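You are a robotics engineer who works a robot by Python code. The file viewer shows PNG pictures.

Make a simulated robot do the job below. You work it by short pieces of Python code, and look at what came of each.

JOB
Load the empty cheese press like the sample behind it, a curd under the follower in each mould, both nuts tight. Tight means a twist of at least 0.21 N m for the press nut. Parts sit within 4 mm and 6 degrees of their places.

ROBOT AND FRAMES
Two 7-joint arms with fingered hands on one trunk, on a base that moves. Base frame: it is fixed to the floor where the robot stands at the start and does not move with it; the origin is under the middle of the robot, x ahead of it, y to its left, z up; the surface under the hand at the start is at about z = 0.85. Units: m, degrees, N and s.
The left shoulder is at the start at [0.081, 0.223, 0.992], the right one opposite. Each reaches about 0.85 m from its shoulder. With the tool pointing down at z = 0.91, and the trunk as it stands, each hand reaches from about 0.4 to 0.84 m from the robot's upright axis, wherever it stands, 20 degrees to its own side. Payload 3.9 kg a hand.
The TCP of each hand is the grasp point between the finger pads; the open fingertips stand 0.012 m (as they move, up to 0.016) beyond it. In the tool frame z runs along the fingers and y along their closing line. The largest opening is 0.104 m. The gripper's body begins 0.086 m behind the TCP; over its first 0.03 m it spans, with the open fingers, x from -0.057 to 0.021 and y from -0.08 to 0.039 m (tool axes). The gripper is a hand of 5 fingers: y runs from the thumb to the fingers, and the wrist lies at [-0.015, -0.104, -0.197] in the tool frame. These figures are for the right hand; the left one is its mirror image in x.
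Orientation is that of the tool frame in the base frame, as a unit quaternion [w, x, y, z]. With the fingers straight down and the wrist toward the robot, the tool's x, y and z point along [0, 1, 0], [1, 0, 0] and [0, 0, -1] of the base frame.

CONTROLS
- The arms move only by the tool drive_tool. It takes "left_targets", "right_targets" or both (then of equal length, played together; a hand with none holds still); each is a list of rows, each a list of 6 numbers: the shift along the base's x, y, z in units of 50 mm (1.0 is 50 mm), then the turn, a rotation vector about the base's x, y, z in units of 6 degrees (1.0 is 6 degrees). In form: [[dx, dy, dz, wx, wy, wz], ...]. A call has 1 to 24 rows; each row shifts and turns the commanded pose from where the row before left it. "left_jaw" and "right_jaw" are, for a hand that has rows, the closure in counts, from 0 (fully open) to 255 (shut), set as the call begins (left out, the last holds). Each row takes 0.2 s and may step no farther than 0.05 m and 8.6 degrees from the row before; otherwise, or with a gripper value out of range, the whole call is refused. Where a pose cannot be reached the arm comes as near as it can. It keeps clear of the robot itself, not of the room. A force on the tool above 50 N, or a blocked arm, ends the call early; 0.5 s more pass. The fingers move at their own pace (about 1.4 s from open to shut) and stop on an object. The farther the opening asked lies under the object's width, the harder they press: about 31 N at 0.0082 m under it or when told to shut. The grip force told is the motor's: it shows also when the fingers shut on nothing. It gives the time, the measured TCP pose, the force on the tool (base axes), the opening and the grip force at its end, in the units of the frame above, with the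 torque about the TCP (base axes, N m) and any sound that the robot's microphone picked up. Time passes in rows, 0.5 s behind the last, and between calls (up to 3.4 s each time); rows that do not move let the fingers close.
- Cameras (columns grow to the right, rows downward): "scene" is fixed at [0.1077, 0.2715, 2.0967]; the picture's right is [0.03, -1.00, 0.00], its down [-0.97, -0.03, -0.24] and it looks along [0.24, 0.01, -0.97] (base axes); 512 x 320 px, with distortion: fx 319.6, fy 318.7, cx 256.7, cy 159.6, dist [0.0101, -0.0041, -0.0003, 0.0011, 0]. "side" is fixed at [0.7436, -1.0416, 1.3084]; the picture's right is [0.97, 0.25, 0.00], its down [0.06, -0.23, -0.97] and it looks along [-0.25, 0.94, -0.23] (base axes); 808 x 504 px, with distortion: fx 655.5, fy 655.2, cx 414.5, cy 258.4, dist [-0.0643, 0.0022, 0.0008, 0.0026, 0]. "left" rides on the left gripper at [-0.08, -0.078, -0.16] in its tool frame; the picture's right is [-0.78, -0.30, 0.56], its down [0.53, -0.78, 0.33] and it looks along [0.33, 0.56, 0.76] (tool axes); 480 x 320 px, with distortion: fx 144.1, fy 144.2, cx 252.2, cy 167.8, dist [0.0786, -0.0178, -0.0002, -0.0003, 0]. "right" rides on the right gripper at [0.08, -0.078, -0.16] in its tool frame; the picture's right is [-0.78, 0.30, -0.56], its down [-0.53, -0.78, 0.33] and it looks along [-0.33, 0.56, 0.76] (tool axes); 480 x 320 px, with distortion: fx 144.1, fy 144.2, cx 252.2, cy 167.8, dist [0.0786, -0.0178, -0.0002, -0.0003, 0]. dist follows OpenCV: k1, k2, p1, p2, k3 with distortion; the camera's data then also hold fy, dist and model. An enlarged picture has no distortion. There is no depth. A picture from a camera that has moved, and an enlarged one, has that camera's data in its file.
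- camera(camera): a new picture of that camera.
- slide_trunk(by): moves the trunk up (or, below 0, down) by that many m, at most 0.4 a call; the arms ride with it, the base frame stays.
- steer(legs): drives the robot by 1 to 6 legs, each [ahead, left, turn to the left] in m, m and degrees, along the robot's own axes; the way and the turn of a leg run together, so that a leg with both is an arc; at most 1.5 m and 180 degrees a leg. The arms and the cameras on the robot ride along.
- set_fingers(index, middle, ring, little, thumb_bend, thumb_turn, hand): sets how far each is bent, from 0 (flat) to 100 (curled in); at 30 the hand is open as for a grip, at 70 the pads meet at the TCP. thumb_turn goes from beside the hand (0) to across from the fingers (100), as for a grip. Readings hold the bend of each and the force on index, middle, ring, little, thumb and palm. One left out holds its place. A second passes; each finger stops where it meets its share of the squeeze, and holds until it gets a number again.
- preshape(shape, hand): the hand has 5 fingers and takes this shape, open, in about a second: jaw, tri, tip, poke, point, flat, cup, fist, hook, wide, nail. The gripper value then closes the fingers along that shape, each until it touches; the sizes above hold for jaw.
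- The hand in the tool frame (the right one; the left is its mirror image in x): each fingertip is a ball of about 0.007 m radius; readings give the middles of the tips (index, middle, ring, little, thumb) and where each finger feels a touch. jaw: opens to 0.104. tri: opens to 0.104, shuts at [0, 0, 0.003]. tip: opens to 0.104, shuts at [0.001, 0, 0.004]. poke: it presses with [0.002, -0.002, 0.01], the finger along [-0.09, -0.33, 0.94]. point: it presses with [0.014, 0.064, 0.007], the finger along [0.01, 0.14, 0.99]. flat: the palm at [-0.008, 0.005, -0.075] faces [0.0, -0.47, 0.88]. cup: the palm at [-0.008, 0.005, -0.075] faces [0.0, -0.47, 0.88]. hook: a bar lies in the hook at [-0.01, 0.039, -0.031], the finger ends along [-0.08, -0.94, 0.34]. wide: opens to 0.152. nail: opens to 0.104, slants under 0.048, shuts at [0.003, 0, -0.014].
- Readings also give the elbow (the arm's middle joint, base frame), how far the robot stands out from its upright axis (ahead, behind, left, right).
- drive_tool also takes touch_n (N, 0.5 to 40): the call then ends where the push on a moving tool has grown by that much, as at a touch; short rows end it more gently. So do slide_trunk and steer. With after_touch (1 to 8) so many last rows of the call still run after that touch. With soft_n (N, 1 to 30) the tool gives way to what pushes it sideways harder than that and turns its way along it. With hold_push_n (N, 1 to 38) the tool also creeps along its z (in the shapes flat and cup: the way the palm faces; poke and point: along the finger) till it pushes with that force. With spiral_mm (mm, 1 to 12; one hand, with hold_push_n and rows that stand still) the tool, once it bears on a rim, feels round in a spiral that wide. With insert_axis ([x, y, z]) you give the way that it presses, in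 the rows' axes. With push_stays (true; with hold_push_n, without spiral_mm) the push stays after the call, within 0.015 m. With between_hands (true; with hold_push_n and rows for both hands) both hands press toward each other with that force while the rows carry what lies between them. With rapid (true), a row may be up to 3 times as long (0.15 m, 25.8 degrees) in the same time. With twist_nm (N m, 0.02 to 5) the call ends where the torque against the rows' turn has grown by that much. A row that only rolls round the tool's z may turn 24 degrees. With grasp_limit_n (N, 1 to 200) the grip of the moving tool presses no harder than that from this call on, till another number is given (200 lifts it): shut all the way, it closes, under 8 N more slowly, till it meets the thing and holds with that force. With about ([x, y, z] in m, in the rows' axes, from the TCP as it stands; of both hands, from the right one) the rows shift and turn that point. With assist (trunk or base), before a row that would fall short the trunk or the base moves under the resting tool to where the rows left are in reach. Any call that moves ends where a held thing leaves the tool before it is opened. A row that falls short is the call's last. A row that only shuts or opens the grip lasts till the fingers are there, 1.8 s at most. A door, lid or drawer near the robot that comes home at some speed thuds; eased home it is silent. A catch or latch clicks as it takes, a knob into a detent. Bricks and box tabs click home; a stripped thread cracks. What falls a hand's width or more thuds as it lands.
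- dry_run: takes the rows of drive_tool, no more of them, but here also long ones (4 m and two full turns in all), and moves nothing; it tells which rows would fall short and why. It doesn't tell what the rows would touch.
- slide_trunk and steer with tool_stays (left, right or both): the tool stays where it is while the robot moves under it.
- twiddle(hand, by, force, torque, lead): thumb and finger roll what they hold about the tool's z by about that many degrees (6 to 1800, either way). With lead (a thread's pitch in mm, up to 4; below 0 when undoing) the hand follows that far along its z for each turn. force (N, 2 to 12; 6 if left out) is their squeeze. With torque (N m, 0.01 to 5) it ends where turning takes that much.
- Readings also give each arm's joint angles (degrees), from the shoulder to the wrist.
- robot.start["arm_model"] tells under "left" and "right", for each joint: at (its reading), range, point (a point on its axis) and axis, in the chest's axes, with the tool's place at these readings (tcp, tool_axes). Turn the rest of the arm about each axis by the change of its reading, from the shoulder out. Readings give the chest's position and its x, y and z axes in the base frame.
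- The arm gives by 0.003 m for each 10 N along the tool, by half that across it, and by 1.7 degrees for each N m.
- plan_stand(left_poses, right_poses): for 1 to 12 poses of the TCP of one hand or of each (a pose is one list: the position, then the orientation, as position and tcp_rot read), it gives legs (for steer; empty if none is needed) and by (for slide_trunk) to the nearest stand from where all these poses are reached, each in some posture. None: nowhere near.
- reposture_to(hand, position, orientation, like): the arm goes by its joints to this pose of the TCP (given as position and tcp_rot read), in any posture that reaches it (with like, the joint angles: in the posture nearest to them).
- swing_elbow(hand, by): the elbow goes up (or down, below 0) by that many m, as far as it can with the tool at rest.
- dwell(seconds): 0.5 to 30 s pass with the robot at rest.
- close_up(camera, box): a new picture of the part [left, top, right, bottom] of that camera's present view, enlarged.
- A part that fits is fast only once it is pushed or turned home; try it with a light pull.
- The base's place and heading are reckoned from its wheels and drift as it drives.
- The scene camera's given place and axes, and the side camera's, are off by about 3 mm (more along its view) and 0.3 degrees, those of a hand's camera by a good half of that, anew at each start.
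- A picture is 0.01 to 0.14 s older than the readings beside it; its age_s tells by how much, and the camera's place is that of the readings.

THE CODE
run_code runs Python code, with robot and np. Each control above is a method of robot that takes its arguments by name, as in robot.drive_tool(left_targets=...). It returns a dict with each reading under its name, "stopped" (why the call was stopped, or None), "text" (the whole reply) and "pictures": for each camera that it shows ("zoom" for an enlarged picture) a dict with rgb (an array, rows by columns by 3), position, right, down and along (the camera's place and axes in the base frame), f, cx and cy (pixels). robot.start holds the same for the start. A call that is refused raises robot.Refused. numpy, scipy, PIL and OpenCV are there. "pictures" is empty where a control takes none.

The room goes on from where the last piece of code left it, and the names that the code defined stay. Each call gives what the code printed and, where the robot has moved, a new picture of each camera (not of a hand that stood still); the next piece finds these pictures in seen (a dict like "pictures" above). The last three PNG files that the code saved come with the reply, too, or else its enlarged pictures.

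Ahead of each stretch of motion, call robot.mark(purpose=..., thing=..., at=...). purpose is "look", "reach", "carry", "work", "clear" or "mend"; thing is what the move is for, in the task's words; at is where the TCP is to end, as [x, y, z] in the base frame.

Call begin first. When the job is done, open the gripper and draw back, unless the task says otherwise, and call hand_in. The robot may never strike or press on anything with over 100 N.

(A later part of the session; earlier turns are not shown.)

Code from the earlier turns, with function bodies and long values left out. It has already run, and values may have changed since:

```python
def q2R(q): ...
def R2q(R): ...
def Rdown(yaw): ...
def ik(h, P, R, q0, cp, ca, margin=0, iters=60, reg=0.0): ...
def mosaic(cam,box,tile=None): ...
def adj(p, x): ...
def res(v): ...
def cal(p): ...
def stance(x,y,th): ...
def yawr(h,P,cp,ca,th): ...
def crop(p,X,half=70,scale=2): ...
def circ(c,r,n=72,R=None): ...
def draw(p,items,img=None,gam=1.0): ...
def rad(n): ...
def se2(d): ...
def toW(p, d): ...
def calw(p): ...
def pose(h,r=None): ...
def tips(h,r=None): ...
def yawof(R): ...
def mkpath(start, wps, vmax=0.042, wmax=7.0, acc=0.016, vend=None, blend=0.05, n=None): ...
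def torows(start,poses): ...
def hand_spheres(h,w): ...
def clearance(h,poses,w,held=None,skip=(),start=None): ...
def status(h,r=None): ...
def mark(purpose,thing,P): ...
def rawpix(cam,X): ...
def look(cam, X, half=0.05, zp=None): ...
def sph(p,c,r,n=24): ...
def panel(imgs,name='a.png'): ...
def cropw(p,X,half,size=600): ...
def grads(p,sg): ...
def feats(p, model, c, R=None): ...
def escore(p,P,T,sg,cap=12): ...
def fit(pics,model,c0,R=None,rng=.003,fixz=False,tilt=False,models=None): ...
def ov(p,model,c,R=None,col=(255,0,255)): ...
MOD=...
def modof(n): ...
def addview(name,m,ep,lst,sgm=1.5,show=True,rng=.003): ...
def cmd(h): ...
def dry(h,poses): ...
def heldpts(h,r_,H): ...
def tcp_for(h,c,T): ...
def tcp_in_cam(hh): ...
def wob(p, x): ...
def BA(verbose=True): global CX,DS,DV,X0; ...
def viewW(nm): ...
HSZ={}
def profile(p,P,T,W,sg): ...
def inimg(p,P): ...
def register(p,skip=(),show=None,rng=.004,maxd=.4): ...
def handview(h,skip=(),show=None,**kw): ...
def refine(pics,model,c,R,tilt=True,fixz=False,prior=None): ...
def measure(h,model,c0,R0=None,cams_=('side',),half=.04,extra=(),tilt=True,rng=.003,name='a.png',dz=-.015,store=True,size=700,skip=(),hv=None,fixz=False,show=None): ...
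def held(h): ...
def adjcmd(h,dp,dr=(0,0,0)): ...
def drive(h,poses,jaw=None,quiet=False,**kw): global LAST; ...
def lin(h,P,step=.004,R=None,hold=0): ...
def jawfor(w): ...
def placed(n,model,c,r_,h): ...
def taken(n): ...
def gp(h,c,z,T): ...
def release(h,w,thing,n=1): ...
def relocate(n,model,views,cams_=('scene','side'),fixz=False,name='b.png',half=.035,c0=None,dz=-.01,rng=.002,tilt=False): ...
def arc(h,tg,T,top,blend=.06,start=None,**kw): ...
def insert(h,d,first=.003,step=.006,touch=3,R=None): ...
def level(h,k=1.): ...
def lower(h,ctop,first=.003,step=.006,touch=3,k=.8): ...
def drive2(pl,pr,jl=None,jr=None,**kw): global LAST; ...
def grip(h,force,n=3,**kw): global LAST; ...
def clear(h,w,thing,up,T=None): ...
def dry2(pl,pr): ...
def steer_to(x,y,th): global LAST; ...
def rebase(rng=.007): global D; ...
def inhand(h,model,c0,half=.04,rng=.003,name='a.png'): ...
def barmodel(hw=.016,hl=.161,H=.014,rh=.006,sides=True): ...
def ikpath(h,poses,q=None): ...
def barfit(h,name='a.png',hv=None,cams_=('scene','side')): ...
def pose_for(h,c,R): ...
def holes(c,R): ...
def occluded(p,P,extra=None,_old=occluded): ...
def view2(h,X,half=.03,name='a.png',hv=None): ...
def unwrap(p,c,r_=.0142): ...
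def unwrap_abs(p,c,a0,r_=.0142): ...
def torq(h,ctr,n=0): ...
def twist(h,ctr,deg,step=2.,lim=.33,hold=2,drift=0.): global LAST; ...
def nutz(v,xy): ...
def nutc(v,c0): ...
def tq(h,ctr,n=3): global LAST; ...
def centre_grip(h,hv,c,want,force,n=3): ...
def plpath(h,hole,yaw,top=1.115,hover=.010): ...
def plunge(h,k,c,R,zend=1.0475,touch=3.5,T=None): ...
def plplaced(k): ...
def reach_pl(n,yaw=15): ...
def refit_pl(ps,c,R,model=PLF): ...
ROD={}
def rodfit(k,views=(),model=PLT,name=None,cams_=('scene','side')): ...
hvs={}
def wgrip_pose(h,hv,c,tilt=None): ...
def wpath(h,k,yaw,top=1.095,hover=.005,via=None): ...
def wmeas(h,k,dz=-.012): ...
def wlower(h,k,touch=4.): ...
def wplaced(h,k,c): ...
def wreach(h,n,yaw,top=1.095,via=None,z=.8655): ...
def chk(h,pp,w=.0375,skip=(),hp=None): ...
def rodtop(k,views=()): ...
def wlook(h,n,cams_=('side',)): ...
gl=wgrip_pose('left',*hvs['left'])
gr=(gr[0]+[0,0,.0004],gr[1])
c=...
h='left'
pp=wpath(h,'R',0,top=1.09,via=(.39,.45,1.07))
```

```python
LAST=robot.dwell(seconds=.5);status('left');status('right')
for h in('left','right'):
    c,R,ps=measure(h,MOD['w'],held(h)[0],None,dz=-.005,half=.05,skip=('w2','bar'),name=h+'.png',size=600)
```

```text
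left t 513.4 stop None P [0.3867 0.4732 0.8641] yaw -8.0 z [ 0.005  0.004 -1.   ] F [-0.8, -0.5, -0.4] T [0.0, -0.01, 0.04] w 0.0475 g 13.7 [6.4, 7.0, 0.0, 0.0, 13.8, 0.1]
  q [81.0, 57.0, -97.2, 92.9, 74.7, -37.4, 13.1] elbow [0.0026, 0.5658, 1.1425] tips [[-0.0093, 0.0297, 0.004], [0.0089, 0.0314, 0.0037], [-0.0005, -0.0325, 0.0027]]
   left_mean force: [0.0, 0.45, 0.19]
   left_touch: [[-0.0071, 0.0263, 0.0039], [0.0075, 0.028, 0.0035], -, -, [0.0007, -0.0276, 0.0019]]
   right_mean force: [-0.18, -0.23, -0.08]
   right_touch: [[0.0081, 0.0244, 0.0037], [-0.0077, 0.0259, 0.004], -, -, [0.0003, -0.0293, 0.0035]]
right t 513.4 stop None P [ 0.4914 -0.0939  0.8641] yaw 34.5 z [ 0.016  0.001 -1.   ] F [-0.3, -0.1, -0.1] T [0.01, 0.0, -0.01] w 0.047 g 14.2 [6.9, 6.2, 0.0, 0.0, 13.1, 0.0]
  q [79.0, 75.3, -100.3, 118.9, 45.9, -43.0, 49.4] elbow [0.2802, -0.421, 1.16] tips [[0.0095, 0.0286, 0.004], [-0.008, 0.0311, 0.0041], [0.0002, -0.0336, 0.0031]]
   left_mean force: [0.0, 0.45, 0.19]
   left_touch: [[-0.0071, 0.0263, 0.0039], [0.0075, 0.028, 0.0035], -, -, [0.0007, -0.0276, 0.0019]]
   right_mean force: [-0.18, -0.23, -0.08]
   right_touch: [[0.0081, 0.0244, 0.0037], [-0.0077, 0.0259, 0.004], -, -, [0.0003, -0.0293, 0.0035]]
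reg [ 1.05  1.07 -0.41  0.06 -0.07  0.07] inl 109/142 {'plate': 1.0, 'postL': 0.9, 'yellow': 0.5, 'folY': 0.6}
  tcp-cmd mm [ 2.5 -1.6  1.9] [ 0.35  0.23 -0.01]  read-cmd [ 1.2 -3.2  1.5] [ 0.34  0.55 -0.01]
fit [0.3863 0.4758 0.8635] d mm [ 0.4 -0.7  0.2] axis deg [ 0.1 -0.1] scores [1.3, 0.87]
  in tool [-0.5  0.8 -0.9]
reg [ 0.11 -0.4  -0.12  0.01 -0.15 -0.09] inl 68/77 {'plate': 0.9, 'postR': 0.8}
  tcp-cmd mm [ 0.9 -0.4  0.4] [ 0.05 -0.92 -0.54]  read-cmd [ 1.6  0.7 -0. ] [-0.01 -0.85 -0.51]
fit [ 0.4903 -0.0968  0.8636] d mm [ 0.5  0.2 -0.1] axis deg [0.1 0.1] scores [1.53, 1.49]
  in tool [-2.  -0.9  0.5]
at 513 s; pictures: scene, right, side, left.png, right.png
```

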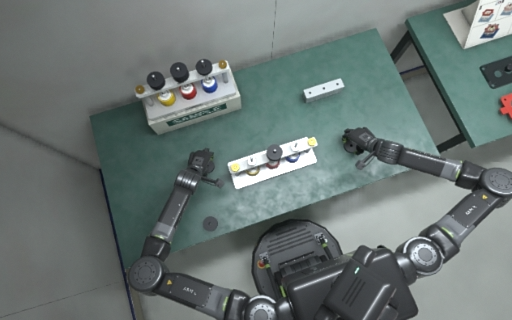

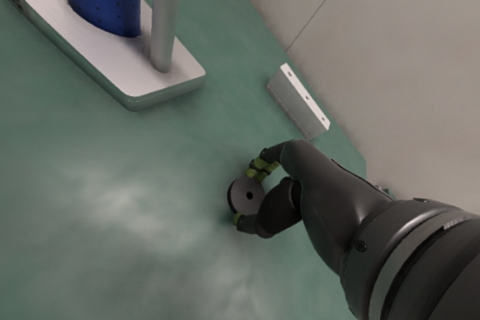

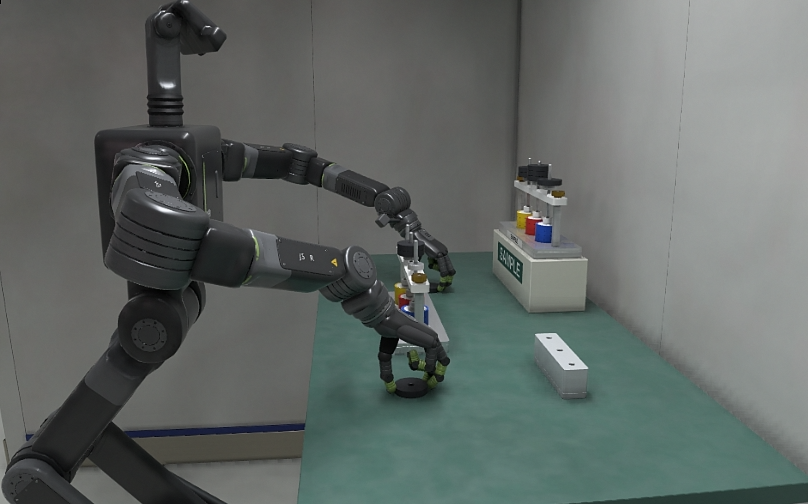

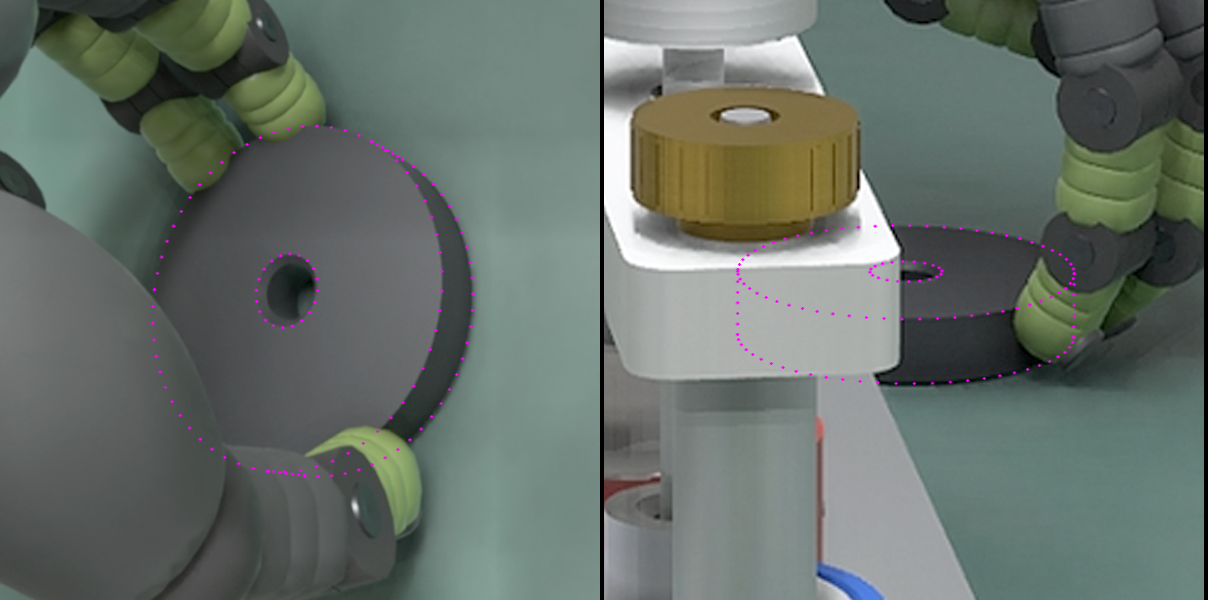

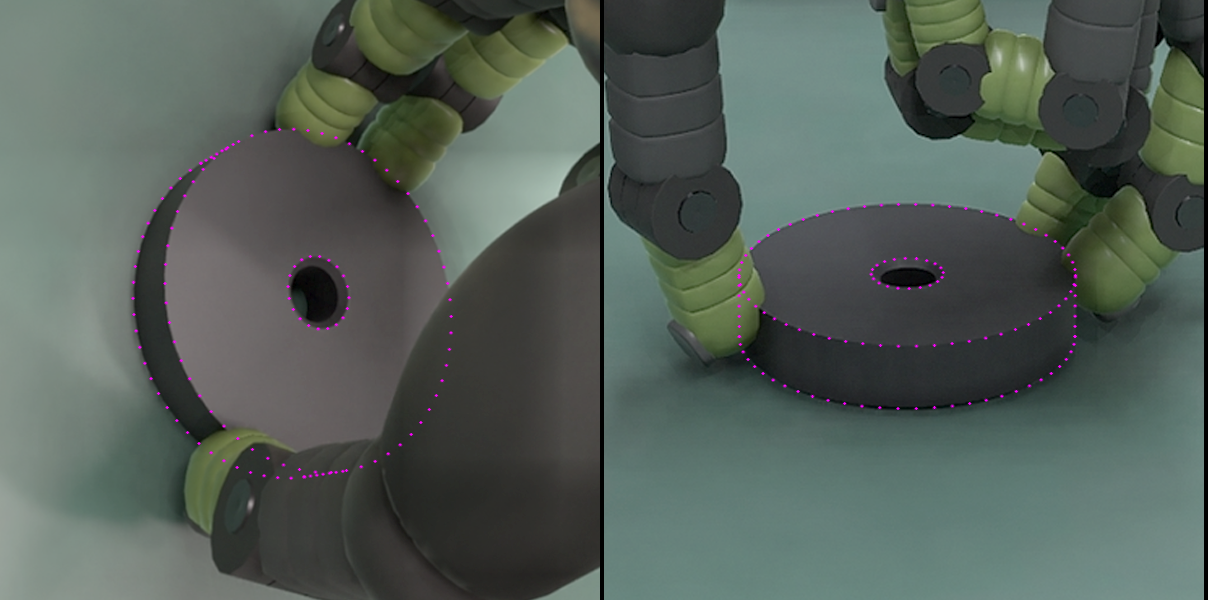

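```python
h='left';pp=wpath(h,'R',0,top=1.093,hover=.0055,via=(.39,.45,1.08))
mark('carry','weight',pp[-1][0]);drive(h,pp)
RT=[('s',.004,-.002,-.015),('c',.003,0,'all')]
c,R,ps=wmeas(h,'R')
```

```text
left t 517.4 stop None P [0.4085 0.2191 1.065 ] yaw 0.1 z [ 0.007 -0.001 -1.   ] F [-0.1, 0.3, -2.6] T [-0.02, -0.01, 0.01] w 0.0476 g 14.0 [6.4, 6.9, 0.2, 0.0, 13.2, 0.0]
  q [105.4, 29.5, -91.6, 110.6, 69.4, -72.7, 65.2] elbow [0.1349, 0.4883, 1.2552] tips [[-0.0093, 0.0297, 0.004], [0.0089, 0.0314, 0.0037], [-0.0005, -0.0325, 0.0027]]
   left_touch: [[-0.0078, 0.0259, 0.0043], [0.0079, 0.0271, 0.005], -, -, [0.0005, -0.0283, 0.0025]]
   right_touch: [[0.0082, 0.024, 0.0036], [-0.0089, 0.0261, 0.0043], -, -, [0.0002, -0.0289, 0.0035]]
   left joints allow a turn about the tool's z of: [190.0, -150.0]
  err mm [ 2.3 -0.2  0.5]
reg [ 0.38 -0.48 -0.59 -0.02 -0.13 -0.16] inl 764/1038 {'plate': 1.0, 'postL': 0.6, 'postR': 0.7, 'blue': 1.0, 'folB': 0.7, 'red': 0.9, 'yellow': 1.0, 'folR': 0.4, 'folY': 0.4, 'bar': 0.6, 'nutR': 1.0, 'nutL': 0.9, 'rodY': 0.5, 'rodB': 0.8}
  tcp-cmd mm [2.3 0.7 0.2] [0.   0.14 0.03]  read-cmd [ 2.3 -0.2  0.5] [0.03 0.49 0.1 ]
fit [0.4069 0.2209 1.0637] d mm [-0.2  2.1 -1.7] axis deg [0.2 0.9] scores [1.29, 1.77]
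  in tool [1.6 0.6 0.8]
hole bottom - rod top mm [-0.3  1.9  3.8]
at 517 s; pictures: scene, left, side, a.png
```

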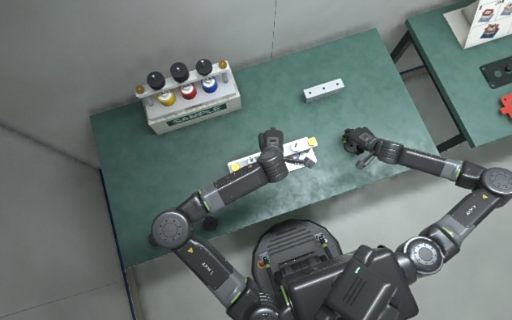

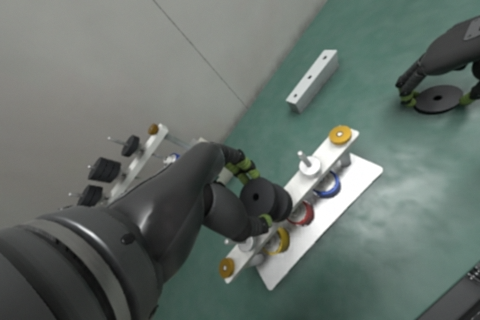

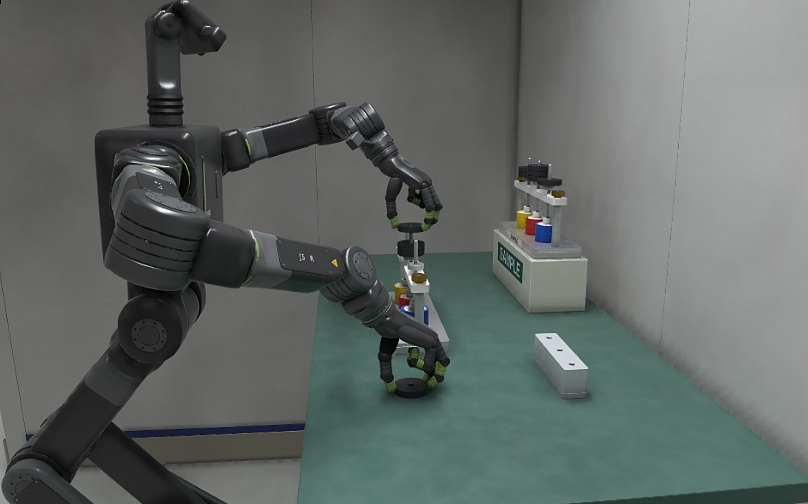

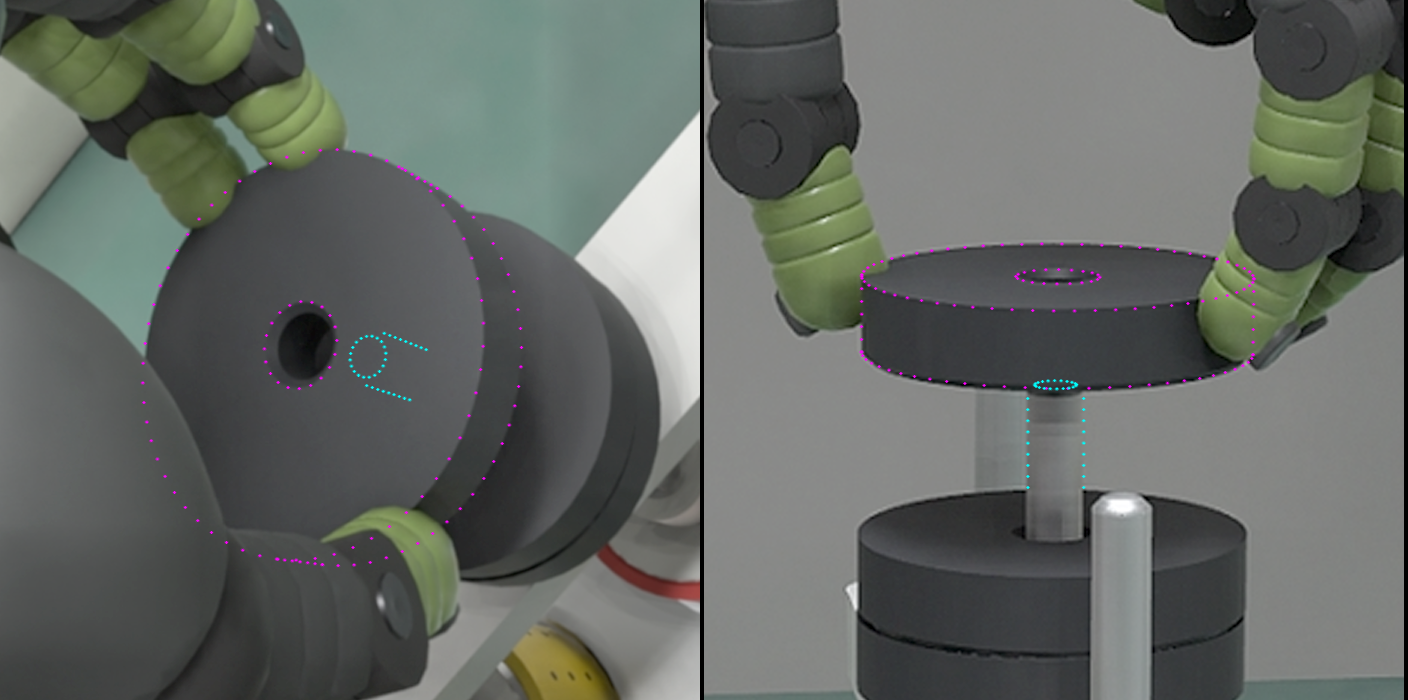

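```python
WH=.0121
c,R,ps=wlower('left','R')
cR3=c
for n,yaws in(('w6',(0,-10,-20,-30)),):
    for yaw in yaws:
        print(n,yaw);chk('left',wreach('left',n,yaw,top=1.095,via=(.27,.40,1.07)),skip=(n,'table','stackR'))
```

```text
left t 519.1 stop None P [0.4076 0.2165 1.0383] yaw 0.1 z [ 0.007 -0.001 -1.   ] F [0.1, -0.1, 2.6] T [0.01, 0.02, 0.03] w 0.0476 g 14.2 [6.3, 7.4, 0.1, 0.1, 13.7, 0.0]
  q [102.7, 29.1, -93.1, 111.5, 65.6, -71.7, 67.2] elbow [0.14, 0.4878, 1.2401] tips [[-0.0093, 0.0297, 0.004], [0.0089, 0.0314, 0.0037], [-0.0005, -0.0325, 0.0027]]
   left_touch: [[-0.0071, 0.0255, 0.0035], [0.0077, 0.0274, 0.0041], -, -, [-0.0001, -0.0274, 0.0027]]
   right_touch: [[0.0087, 0.024, 0.0035], [-0.0082, 0.0267, 0.0041], -, -, [0.0003, -0.0293, 0.0032]]
   left joints allow a turn about the tool's z of: [200.0, -150.0]
  err mm [ 1.2 -0.7  0.5]
reg [-0.02  1.34 -0.65 -0.13 -0.01 -0.07] inl 787/1057 {'plate': 1.0, 'postL': 0.6, 'postR': 0.7, 'blue': 1.0, 'folB': 0.7, 'red': 0.8, 'yellow': 1.0, 'folR': 0.5, 'folY': 0.4, 'bar': 0.6, 'nutR': 1.0, 'nutL': 0.9, 'rodB': 0.8}
  tcp-cmd mm [ 2.3 -0.4  1.8] [0.02 0.17 0.03]  read-cmd [ 1.2 -0.7  0.5] [0.03 0.49 0.1 ]
fit [0.4069 0.2178 1.039 ] d mm [-0.2 -1.1  2. ] axis deg [ 0.3 -0.8] scores [1.13, 1.43]
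  in tool [ 0.5  0.5 -1.2]
top expected 1.0390
w6 0
16 every row is in reach [('rodY', (0.0203, 4, 5)), ('rodR', (0.023, 0, 1)), ('flR', (0.0297, 0, 0)), ('bar', (0.0458, 0, 5))]
w6 -10
16 every row is in reach [('rodY', (0.0203, 4, 5)), ('rodR', (0.023, 0, 1)), ('flR', (0.0297, 0, 0)), ('bar', (0.0458, 0, 5))]
w6 -20
16 every row is in reach [('rodY', (0.02, 5, 5)), ('rodR', (0.023, 0, 1)), ('flR', (0.0297, 0, 0)), ('bar', (0.0458, 0, 5))]
w6 -30
16 every row is in reach [('rodY', (0.0199, 5, 5)), ('rodR', (0.023, 0, 1)), ('flR', (0.0297, 0, 0)), ('bar', (0.0458, 0, 5))]
at 519 s; pictures: scene, left, side, a.png
```

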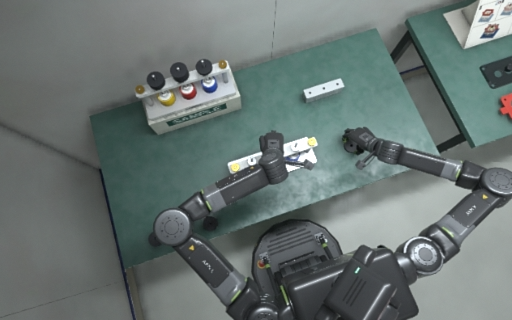

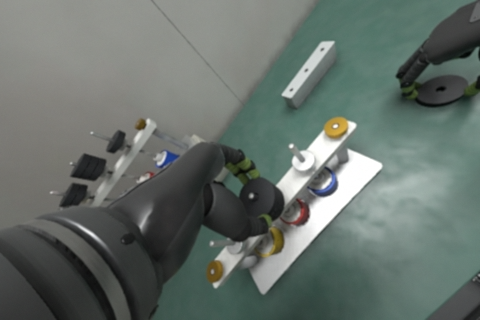

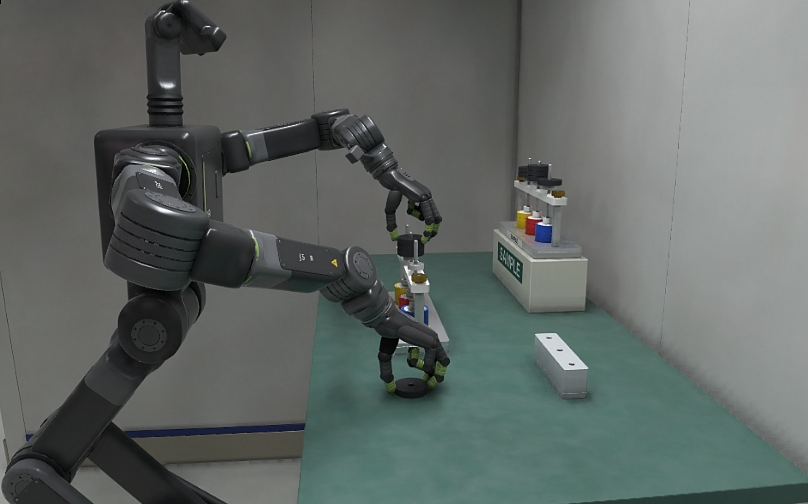

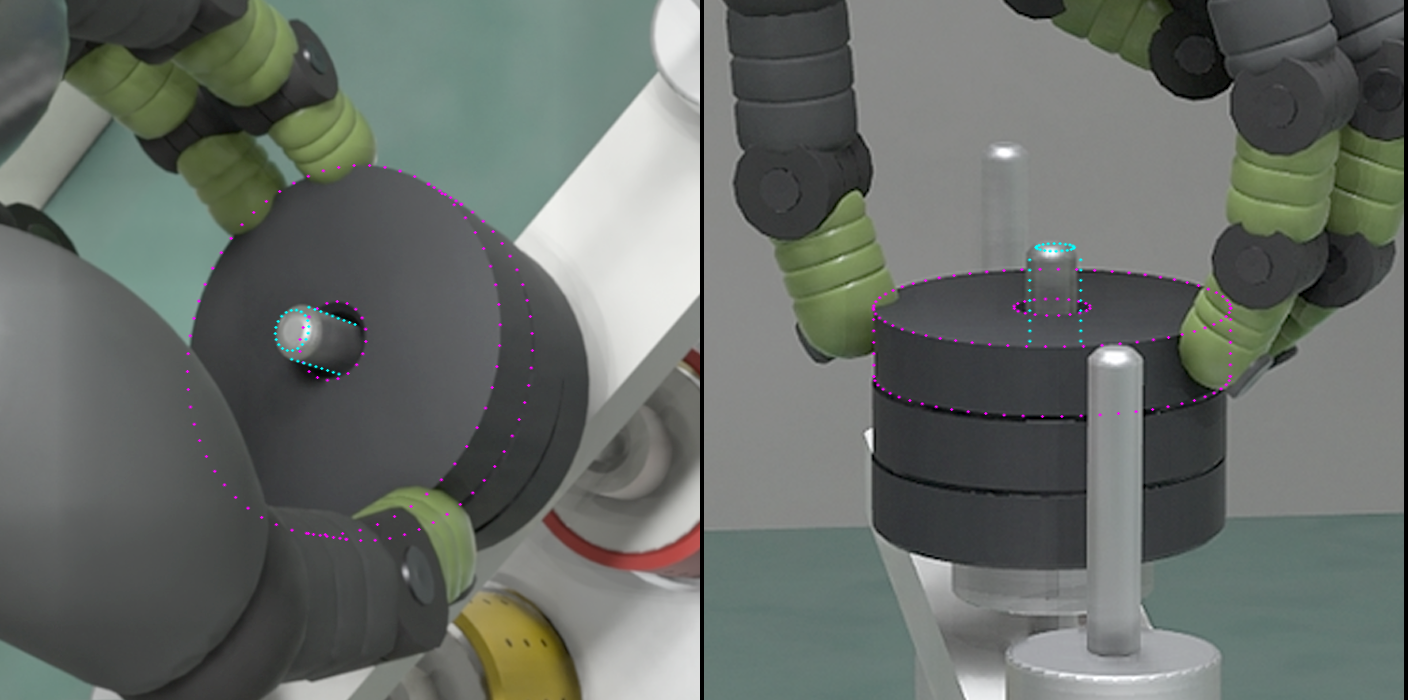

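```python
h='left';wplaced(h,'R',cR3);pp=wreach(h,'w6',-10,top=1.098,via=(.27,.40,1.08))
release(h,.076,'weight',n=1)
mark('reach','weight',pp[-1][0]);drive(h,pp)
rodtop('B')
h='right';taken('w2');pp=wpath(h,'B',35,top=1.09,via=(.48,-.04,1.07))
chk(h,pp+[(pp[-1][0]-[0,0,.05],pp[-1][1])],.04,skip=('table','flB','rodB'),hp=heldpts(h,.028,.0115))
```

```text
opened 0.075 [0.0, 0.1, 0.0, 0.0, 0.0, 0.0] [-0.3, 0.4, 1.6] []
left t 524.9 stop None P [0.1635 0.4464 0.867 ] yaw -10.1 z [ 0.012  0.002 -1.   ] F [0.0, -0.7, 1.1] T [0.01, -0.01, -0.01] w 0.075 g 0.0 [0.0, 0.0, 0.0, 0.1, 0.0, 0.1]
  q [79.0, 94.2, -105.4, 131.3, 59.9, -31.8, 16.9] elbow [-0.2022, 0.5591, 1.1828] tips [[-0.0097, 0.044, 0.0041], [0.0093, 0.0454, 0.0032], [-0.0005, -0.0463, 0.0026]]
   right_touch: [[0.0083, 0.0238, 0.0046], [-0.0091, 0.0262, 0.0022], -, -, [-0.001, -0.0291, 0.0033]]
   left joints allow a turn about the tool's z of: [0.0, -130.0]
  err mm [ 0.1 -1.   1.5]
rod B [0.4361 0.1442 1.0484] moved [-0.1  0.2  0. ] [2.09, 2.12]
14 every row is in reach [('bar', (0.02, 13, 71)), ('stackR', (0.0232, 13, 40)), ('nutR', (0.0234, 13, 80)), ('postR', (0.0332, 13, 80))]
at 525 s; pictures: scene, left, side, r.png
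```

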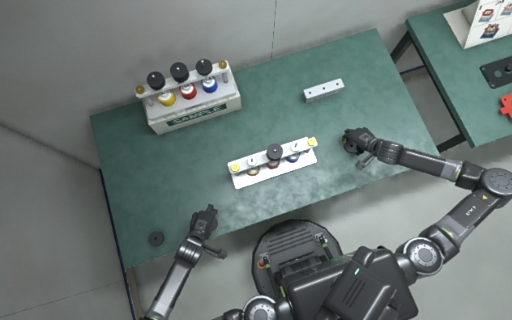

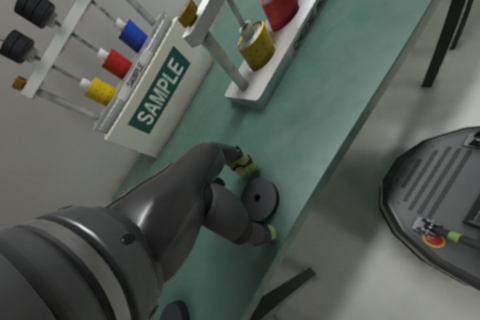

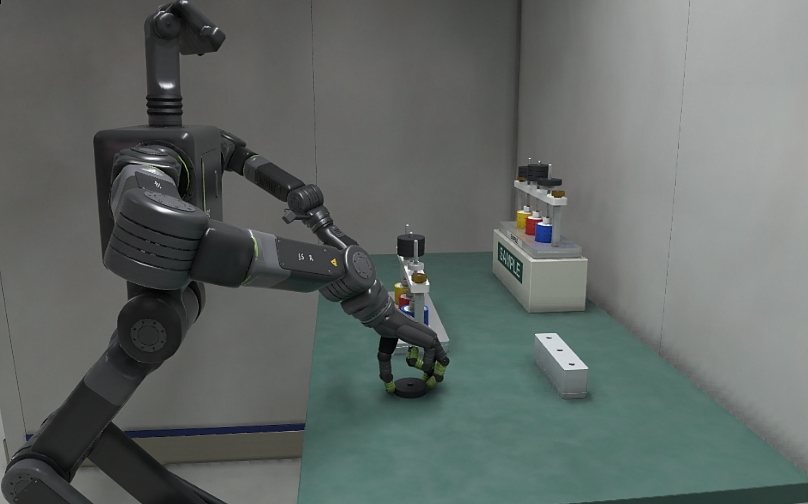

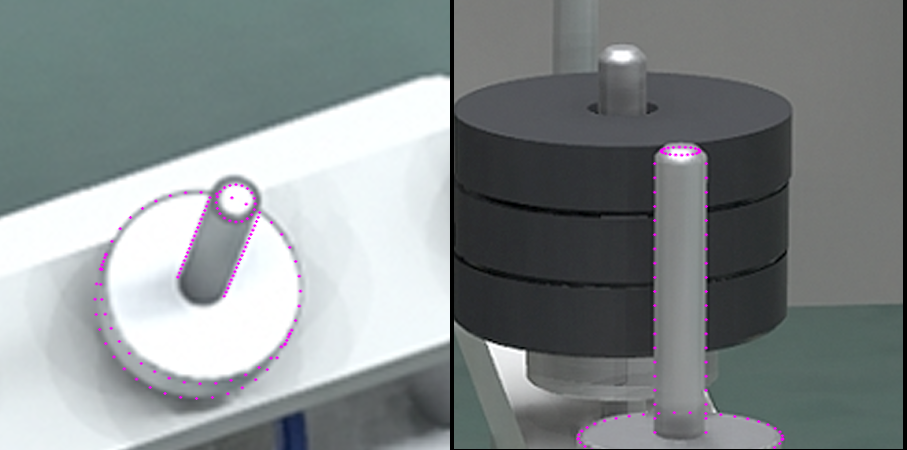

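```python
ROD['B']=(ROD['B'][0]+[.0002,-.0004,0],ROD['B'][1])
h='right';pp=wpath(h,'B',35,top=1.09,via=(.48,-.04,1.07))
mark('carry','weight',pp[-1][0]);drive(h,pp)
RT=[('s',.004,-.002,-.04),('c',.003,0,'all')]
c,R,ps=wmeas(h,'B')
```

```text
right t 528.4 stop None P [0.4379 0.1473 1.0636] yaw 34.4 z [ 0.014  0.006 -1.   ] F [-0.3, -1.0, -1.7] T [0.02, -0.02, -0.02] w 0.0469 g 14.5 [7.4, 7.2, 0.0, 0.0, 13.9, 0.0]
  q [102.2, 34.9, -87.2, 114.1, 66.3, -79.6, 68.3] elbow [0.3929, -0.2252, 1.2336] tips [[0.0079, 0.0293, 0.0042], [-0.0074, 0.0301, 0.0026], [0.0009, -0.0341, 0.0027]]
   right_touch: [[0.0061, 0.024, 0.0042], [-0.0079, 0.0257, 0.0029], -, -, [-0.0012, -0.029, 0.0033]]
   right joints allow a turn about the tool's z of: [140.0, -200.0]
  err mm [ 2.   1.3 -1.9]
reg [-0.18  1.27 -0.61  0.27 -0.14  0.04] inl 643/915 {'plate': 1.0, 'postL': 0.6, 'postR': 0.8, 'blue': 1.0, 'folB': 0.9, 'red': 0.9, 'yellow': 1.0, 'folR': 0.5, 'folY': 0.5, 'bar': 0.6, 'nutR': 0.8, 'nutL': 1.0, 'rodY': 0.4}
  tcp-cmd mm [ 1.7  0.2 -0.2] [ 0.39 -0.6  -0.58]  read-cmd [ 2.   1.3 -1.9] [ 0.22 -0.64 -0.61]
fit [0.4373 0.1436 1.0645] d mm [ 0.9 -0.2 -0.4] axis deg [-0.2 -0.2] scores [1.66, 1.6]
  in tool [-2.7 -0.2  0.9]
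hole bottom - rod top mm [ 1.  -0.1  4.6]
at 528 s; pictures: scene, right, side, a.png
```

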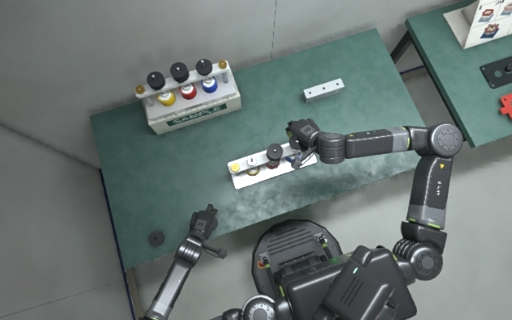

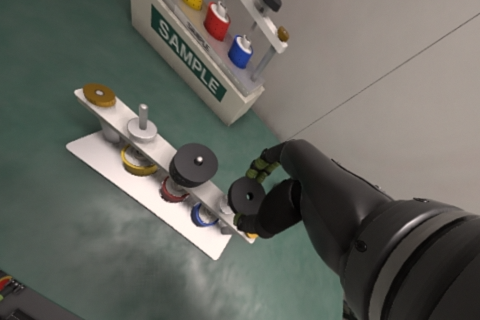

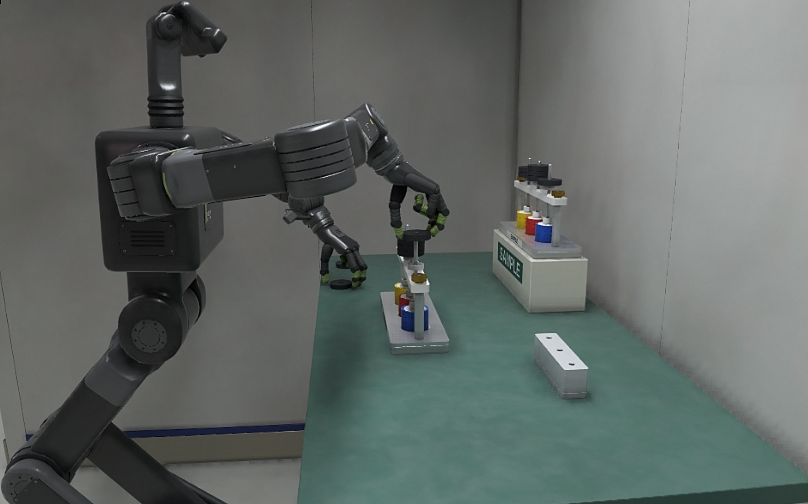

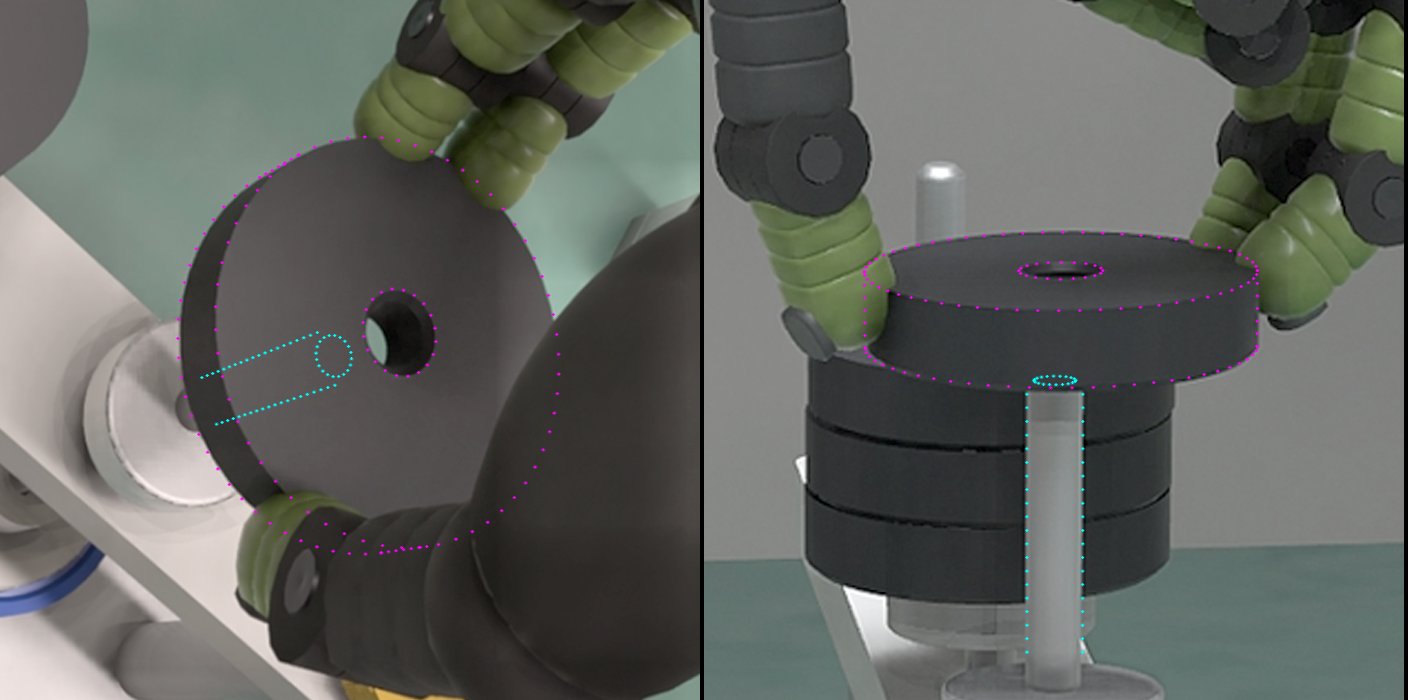

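```python
c,R,ps=wlower('right','B');cB=c
h='right';P,T0=cmd(h)
T=Rdown(20);tg=np.array([.50,-.20,1.06])
ppR=mkpath((P,T0),[(np.r_[P[:2],1.095],T0),(tg+[-.02,.08,.03],None),(tg,T)],blend=.06)
chk(h,ppR,skip=('flB',))
```

```text
right t 530.9 stop None P [0.435  0.1469 1.0151] yaw 34.4 z [ 0.014  0.006 -1.   ] F [0.0, 0.1, 1.1] T [0.03, 0.0, 0.0] w 0.0454 g 14.0 [6.8, 6.7, 0.0, 0.1, 13.4, 0.0]
  q [96.7, 35.4, -90.0, 116.3, 59.1, -77.1, 71.4] elbow [0.3978, -0.2302, 1.2061] tips [[0.0098, 0.0279, 0.0045], [-0.008, 0.0306, 0.0046], [0.0009, -0.0341, 0.0027]]
   right_touch: [[0.0084, 0.0243, 0.0045], [-0.0076, 0.0264, 0.0031], -, -, [-0.0013, -0.0287, 0.0031]]
   right joints allow a turn about the tool's z of: [120.0, -210.0]
  err mm [0.2 1.1 1.4]
reg [-1.24  0.41  0.33  0.13 -0.16 -0.  ] inl 637/942 {'plate': 0.9, 'postL': 0.6, 'postR': 0.7, 'blue': 0.9, 'folB': 0.9, 'red': 0.9, 'yellow': 1.0, 'folR': 0.4, 'folY': 0.4, 'bar': 0.5, 'nutL': 1.0, 'rodY': 0.4}
  tcp-cmd mm [ 0.1 -1.1  3. ] [ 0.48 -0.63 -0.53]  read-cmd [0.2 1.1 1.4] [ 0.22 -0.64 -0.61]
fit [0.4346 0.1424 1.0159] d mm [-1.6 -1.1  3.1] axis deg [-0.   0.9] scores [1.48, 1.45]
  in tool [-2.7 -2.1 -2.2]
top expected 1.0148
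14 every row is in reach [('rodB', (0.0122, 0, 14)), ('bar', (0.0244, 0, 5)), ('stackR', (0.0327, 0, 5)), ('flR', (0.0464, 0, 5))]
at 531 s; pictures: scene, right, side, a.png
```

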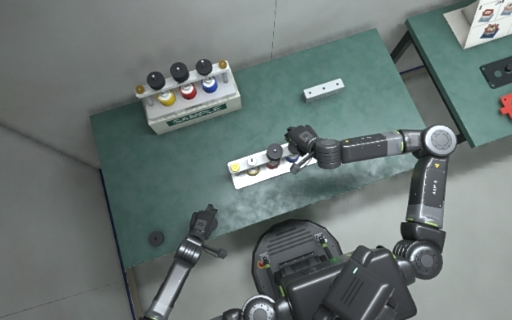

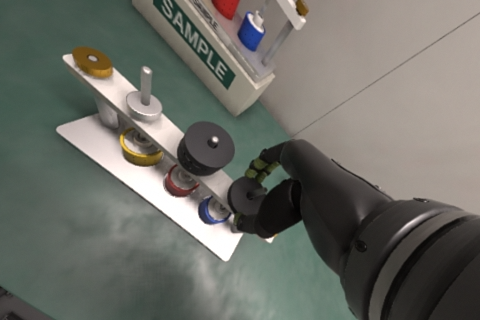

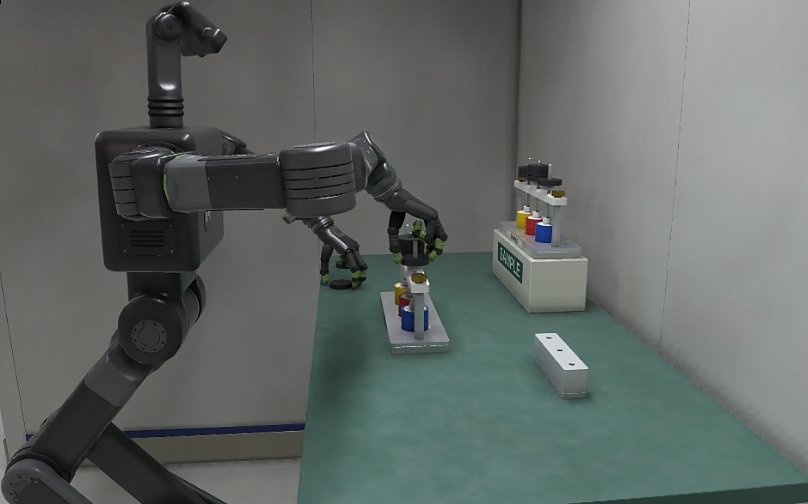

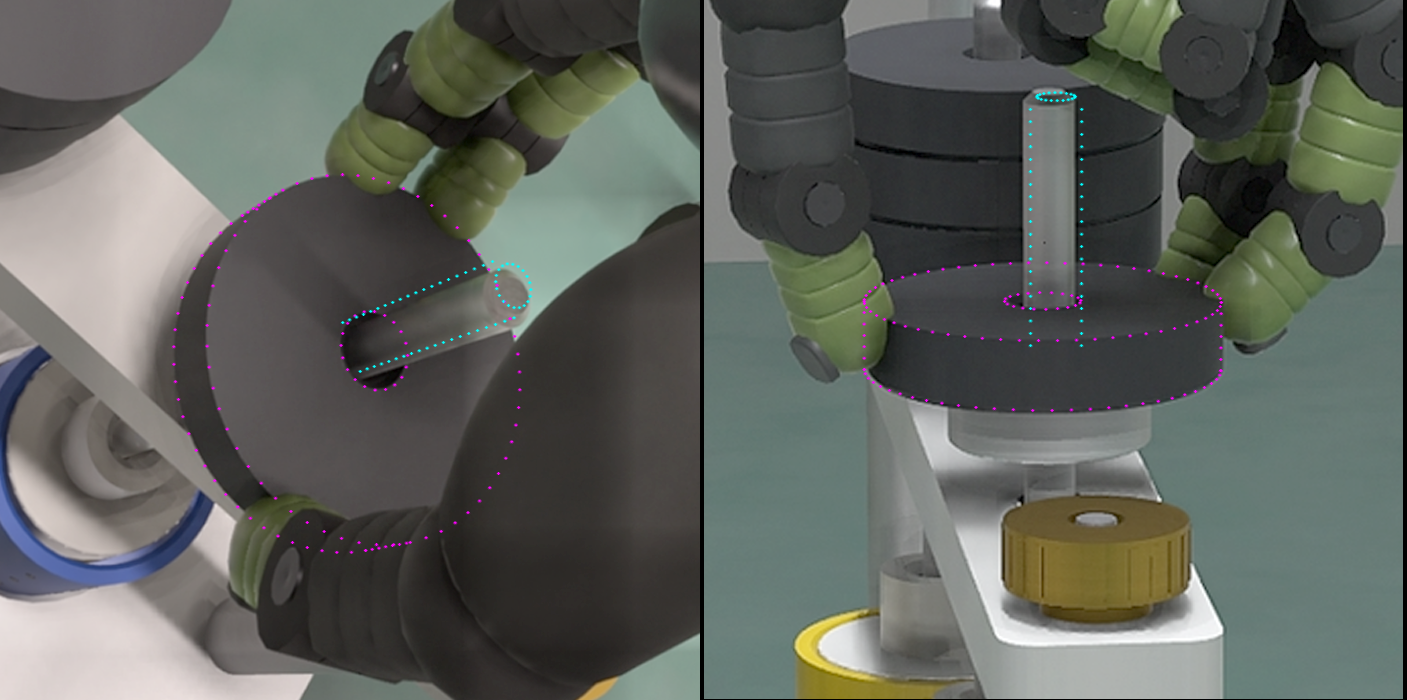

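```python
h='right';wplaced(h,'B',cB);P,T0=cmd(h)
T=Rdown(35);tg=np.array([.42,-.17,1.03])
ppR=mkpath((P,T0),[(np.r_[P[:2],1.095],T0),(tg+[0,.09,.045],None),(tg,T)],blend=.06)
t=robot.dry_run(right_targets=torows(cmd(h),ppR))['text'];print(t[:200],clearance(h,ppR,.0375,skip=('flB','stackB')))
assert t.startswith('every')
release(h,.076,'weight',n=1)
mark('clear','weight',tg);drive(h,ppR)
wlook('left','w6');rodtop('Y')
```

```text
every row is in reach
right fingertips at the last pose, as now bent (base frame): [[0.439, -0.147, 1.025], [0.449, -0.161, 1.026], [0.431, -0.195, 1.096], [0.436, -0.205, 1.1], [0.392, -0.19, 1.026]] [('rodB', (0.018, 0, 14)), ('stackR', (0.0328, 0, 5)), ('bar', (0.0366, 0, 5)), ('flR', (0.05, 0, 5))]
opened 0.0743 [0.0, 0.1, 0.0, 0.1, 0.0, 0.1] [-0.7, 0.1, 0.8] []
right t 536.3 stop None P [ 0.4204 -0.1694  1.029 ] yaw 34.4 z [ 0.014  0.006 -1.   ] F [0.3, -0.3, -0.9] T [0.0, -0.03, -0.02] w 0.0743 g 0.0 [0.1, 0.0, 0.0, 0.1, 0.0, 0.1]
  q [95.4, 99.5, -84.7, 135.1, 80.3, -62.0, 25.5] elbow [0.1602, -0.481, 1.1873] tips [[0.0099, 0.0449, 0.0034], [-0.0093, 0.0452, 0.0039], [0.0008, -0.0466, 0.0022]]
   right joints allow a turn about the tool's z of: [130.0, -210.0]
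  err mm [ 0.4  0.6 -1. ]
reg [ 0.12 -0.28  0.81 -0.15  0.17 -0.05] inl 353/522 {'plate': 0.5, 'postL': 0.7, 'w5': 0.8, 'w6': 0.8, 'yellow': 0.9, 'folY': 0.4, 'bar': 0.6, 'nutL': 0.9}
  tcp-cmd mm [ 1.4 -1.6  2.3] [ 0.19 -0.18 -0.23]  read-cmd [ 1.1 -1.1  0.9] [ 0.22 -0.13 -0.12]
w6 at [0.1624 0.4476 0.8635] d mm [-0.1  0.1 -0. ] axis [0. 0.] [1.85, 1.86]
left weight in tool [ 1.4 -2.8  4.3] [0.1648 0.4457 0.8678] read z 0.8664
rod Y [0.3789 0.2967 1.0485] moved [-1.  1.  0.] [2.55, 0.5]
at 536 s; pictures: scene, right, side, left.png, r.png
```

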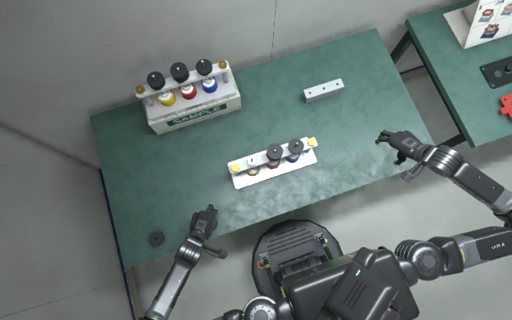

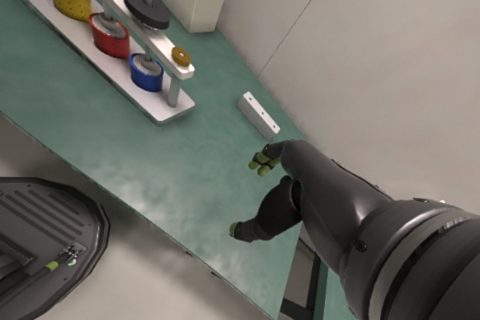

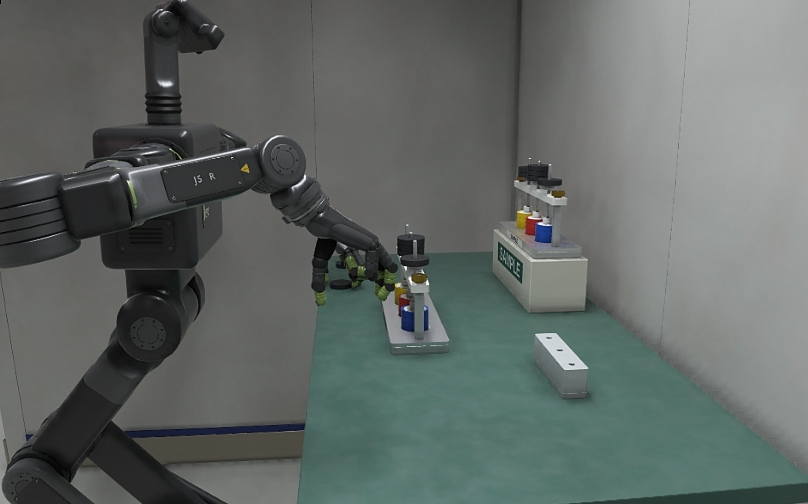

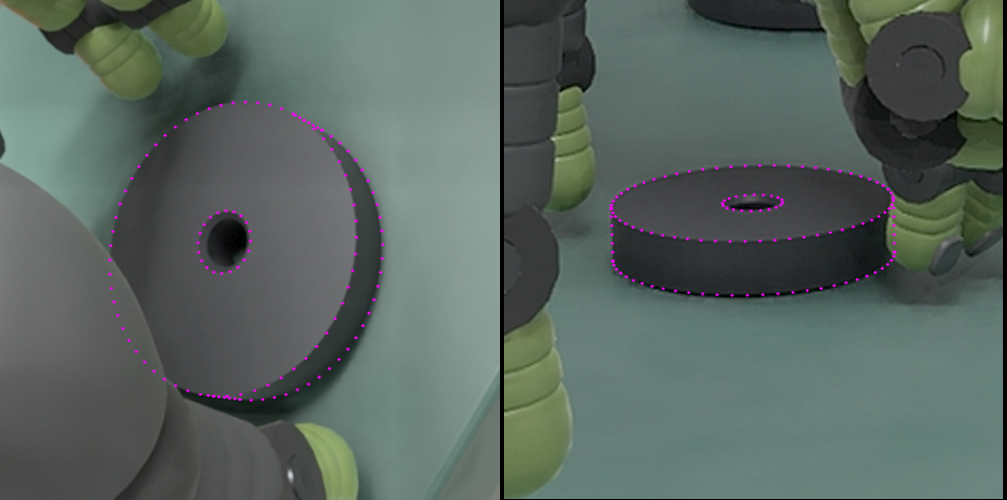

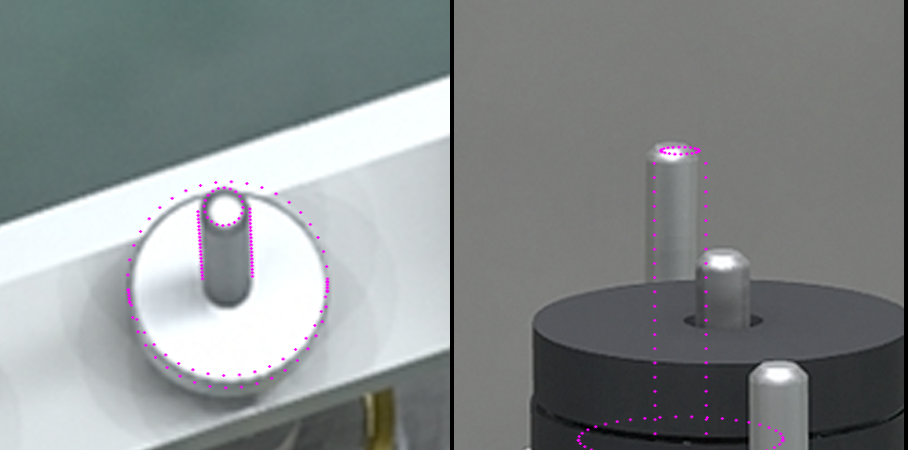

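```python
ROD['Y']=(np.array([.3779,.2964,1.0485]),np.eye(3))
h='left';gl=wgrip_pose(h,*hvs[h]);gl=(gl[0]+[0,0,.0002],gl[1])
mark('reach','weight',gl[0]);drive(h,[gl]*7,jaw=255,grasp_limit_n=14)
HSZ[h]=(.028,.0115);c,R,ps=measure(h,MOD['w'],hvs[h][1],None,dz=-.005,half=.05,skip=('w6',),name=h+'.png',size=600)
taken('w6')
for yaw in (5,-5):
    pp=wpath(h,'Y',yaw,top=1.09,via=(.27,.38,1.07))
    chk(h,pp+[(pp[-1][0]-[0,0,.05],pp[-1][1])],.04,skip=('table','flY','rodY'),hp=heldpts(h,.028,.0115))
```

```text
left shift [-1.5  1.7 -4.1] tilt have 0.84 new 0.9
left t 538.2 stop None P [0.1624 0.4471 0.8638] yaw -10.1 z [ 0.014  0.002 -1.   ] F [0.0, -0.2, -0.7] T [0.0, -0.03, 0.02] w 0.0467 g 13.6 [6.8, 6.5, 0.1, 0.0, 13.3, 0.0]
  q [78.1, 93.7, -106.1, 130.4, 58.7, -30.6, 17.4] elbow [-0.2005, 0.5574, 1.1846] tips [[-0.0091, 0.0294, 0.0046], [0.009, 0.0307, 0.0039], [-0.0003, -0.034, 0.0043]]
   left_mean force: [0.24, -0.02, 0.13]
   left_touch: [[-0.0079, 0.0258, 0.0042], [0.0071, 0.0266, 0.0041], -, -, [-0.0005, -0.0284, 0.0041]]
   right_mean force: [0.1, 0.07, -0.09]
   left joints allow a turn about the tool's z of: [0.0, -130.0]
  err mm [ 0.4 -1.8  2.2]
reg [-0.47  2.2  -0.99 -0.46 -0.   -0.56] inl 309/394 {'plate': 0.9, 'postL': 0.8, 'w5': 1.0, 'yellow': 0.9, 'folY': 0.7, 'bar': 0.7, 'nutL': 0.6}
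  tcp-cmd mm [1.  0.3 2.8] [-0.07 -0.21 -0.7 ]  read-cmd [ 0.4 -1.8  2.2] [ 0.23 -0.07 -0.12]
fit [0.1613 0.4496 0.8629] d mm [-1.1  2.  -0.6] axis deg [-0.  -0.1] scores [1.36, 1.58]
  in tool [ 0.5 -0.7 -1.4]
14 every row is in reach [('bar', (0.0201, 13, 78)), ('nutL', (0.0213, 13, 71)), ('stackR', (0.028, 13, 47)), ('postL', (0.0312, 13, 71))]
14 every row is in reach [('bar', (0.0201, 13, 78)), ('nutL', (0.0212, 13, 72)), ('stackR', (0.0281, 13, 80)), ('postL', (0.0311, 13, 72))]
at 538 s; pictures: scene, left, side, left.png
```

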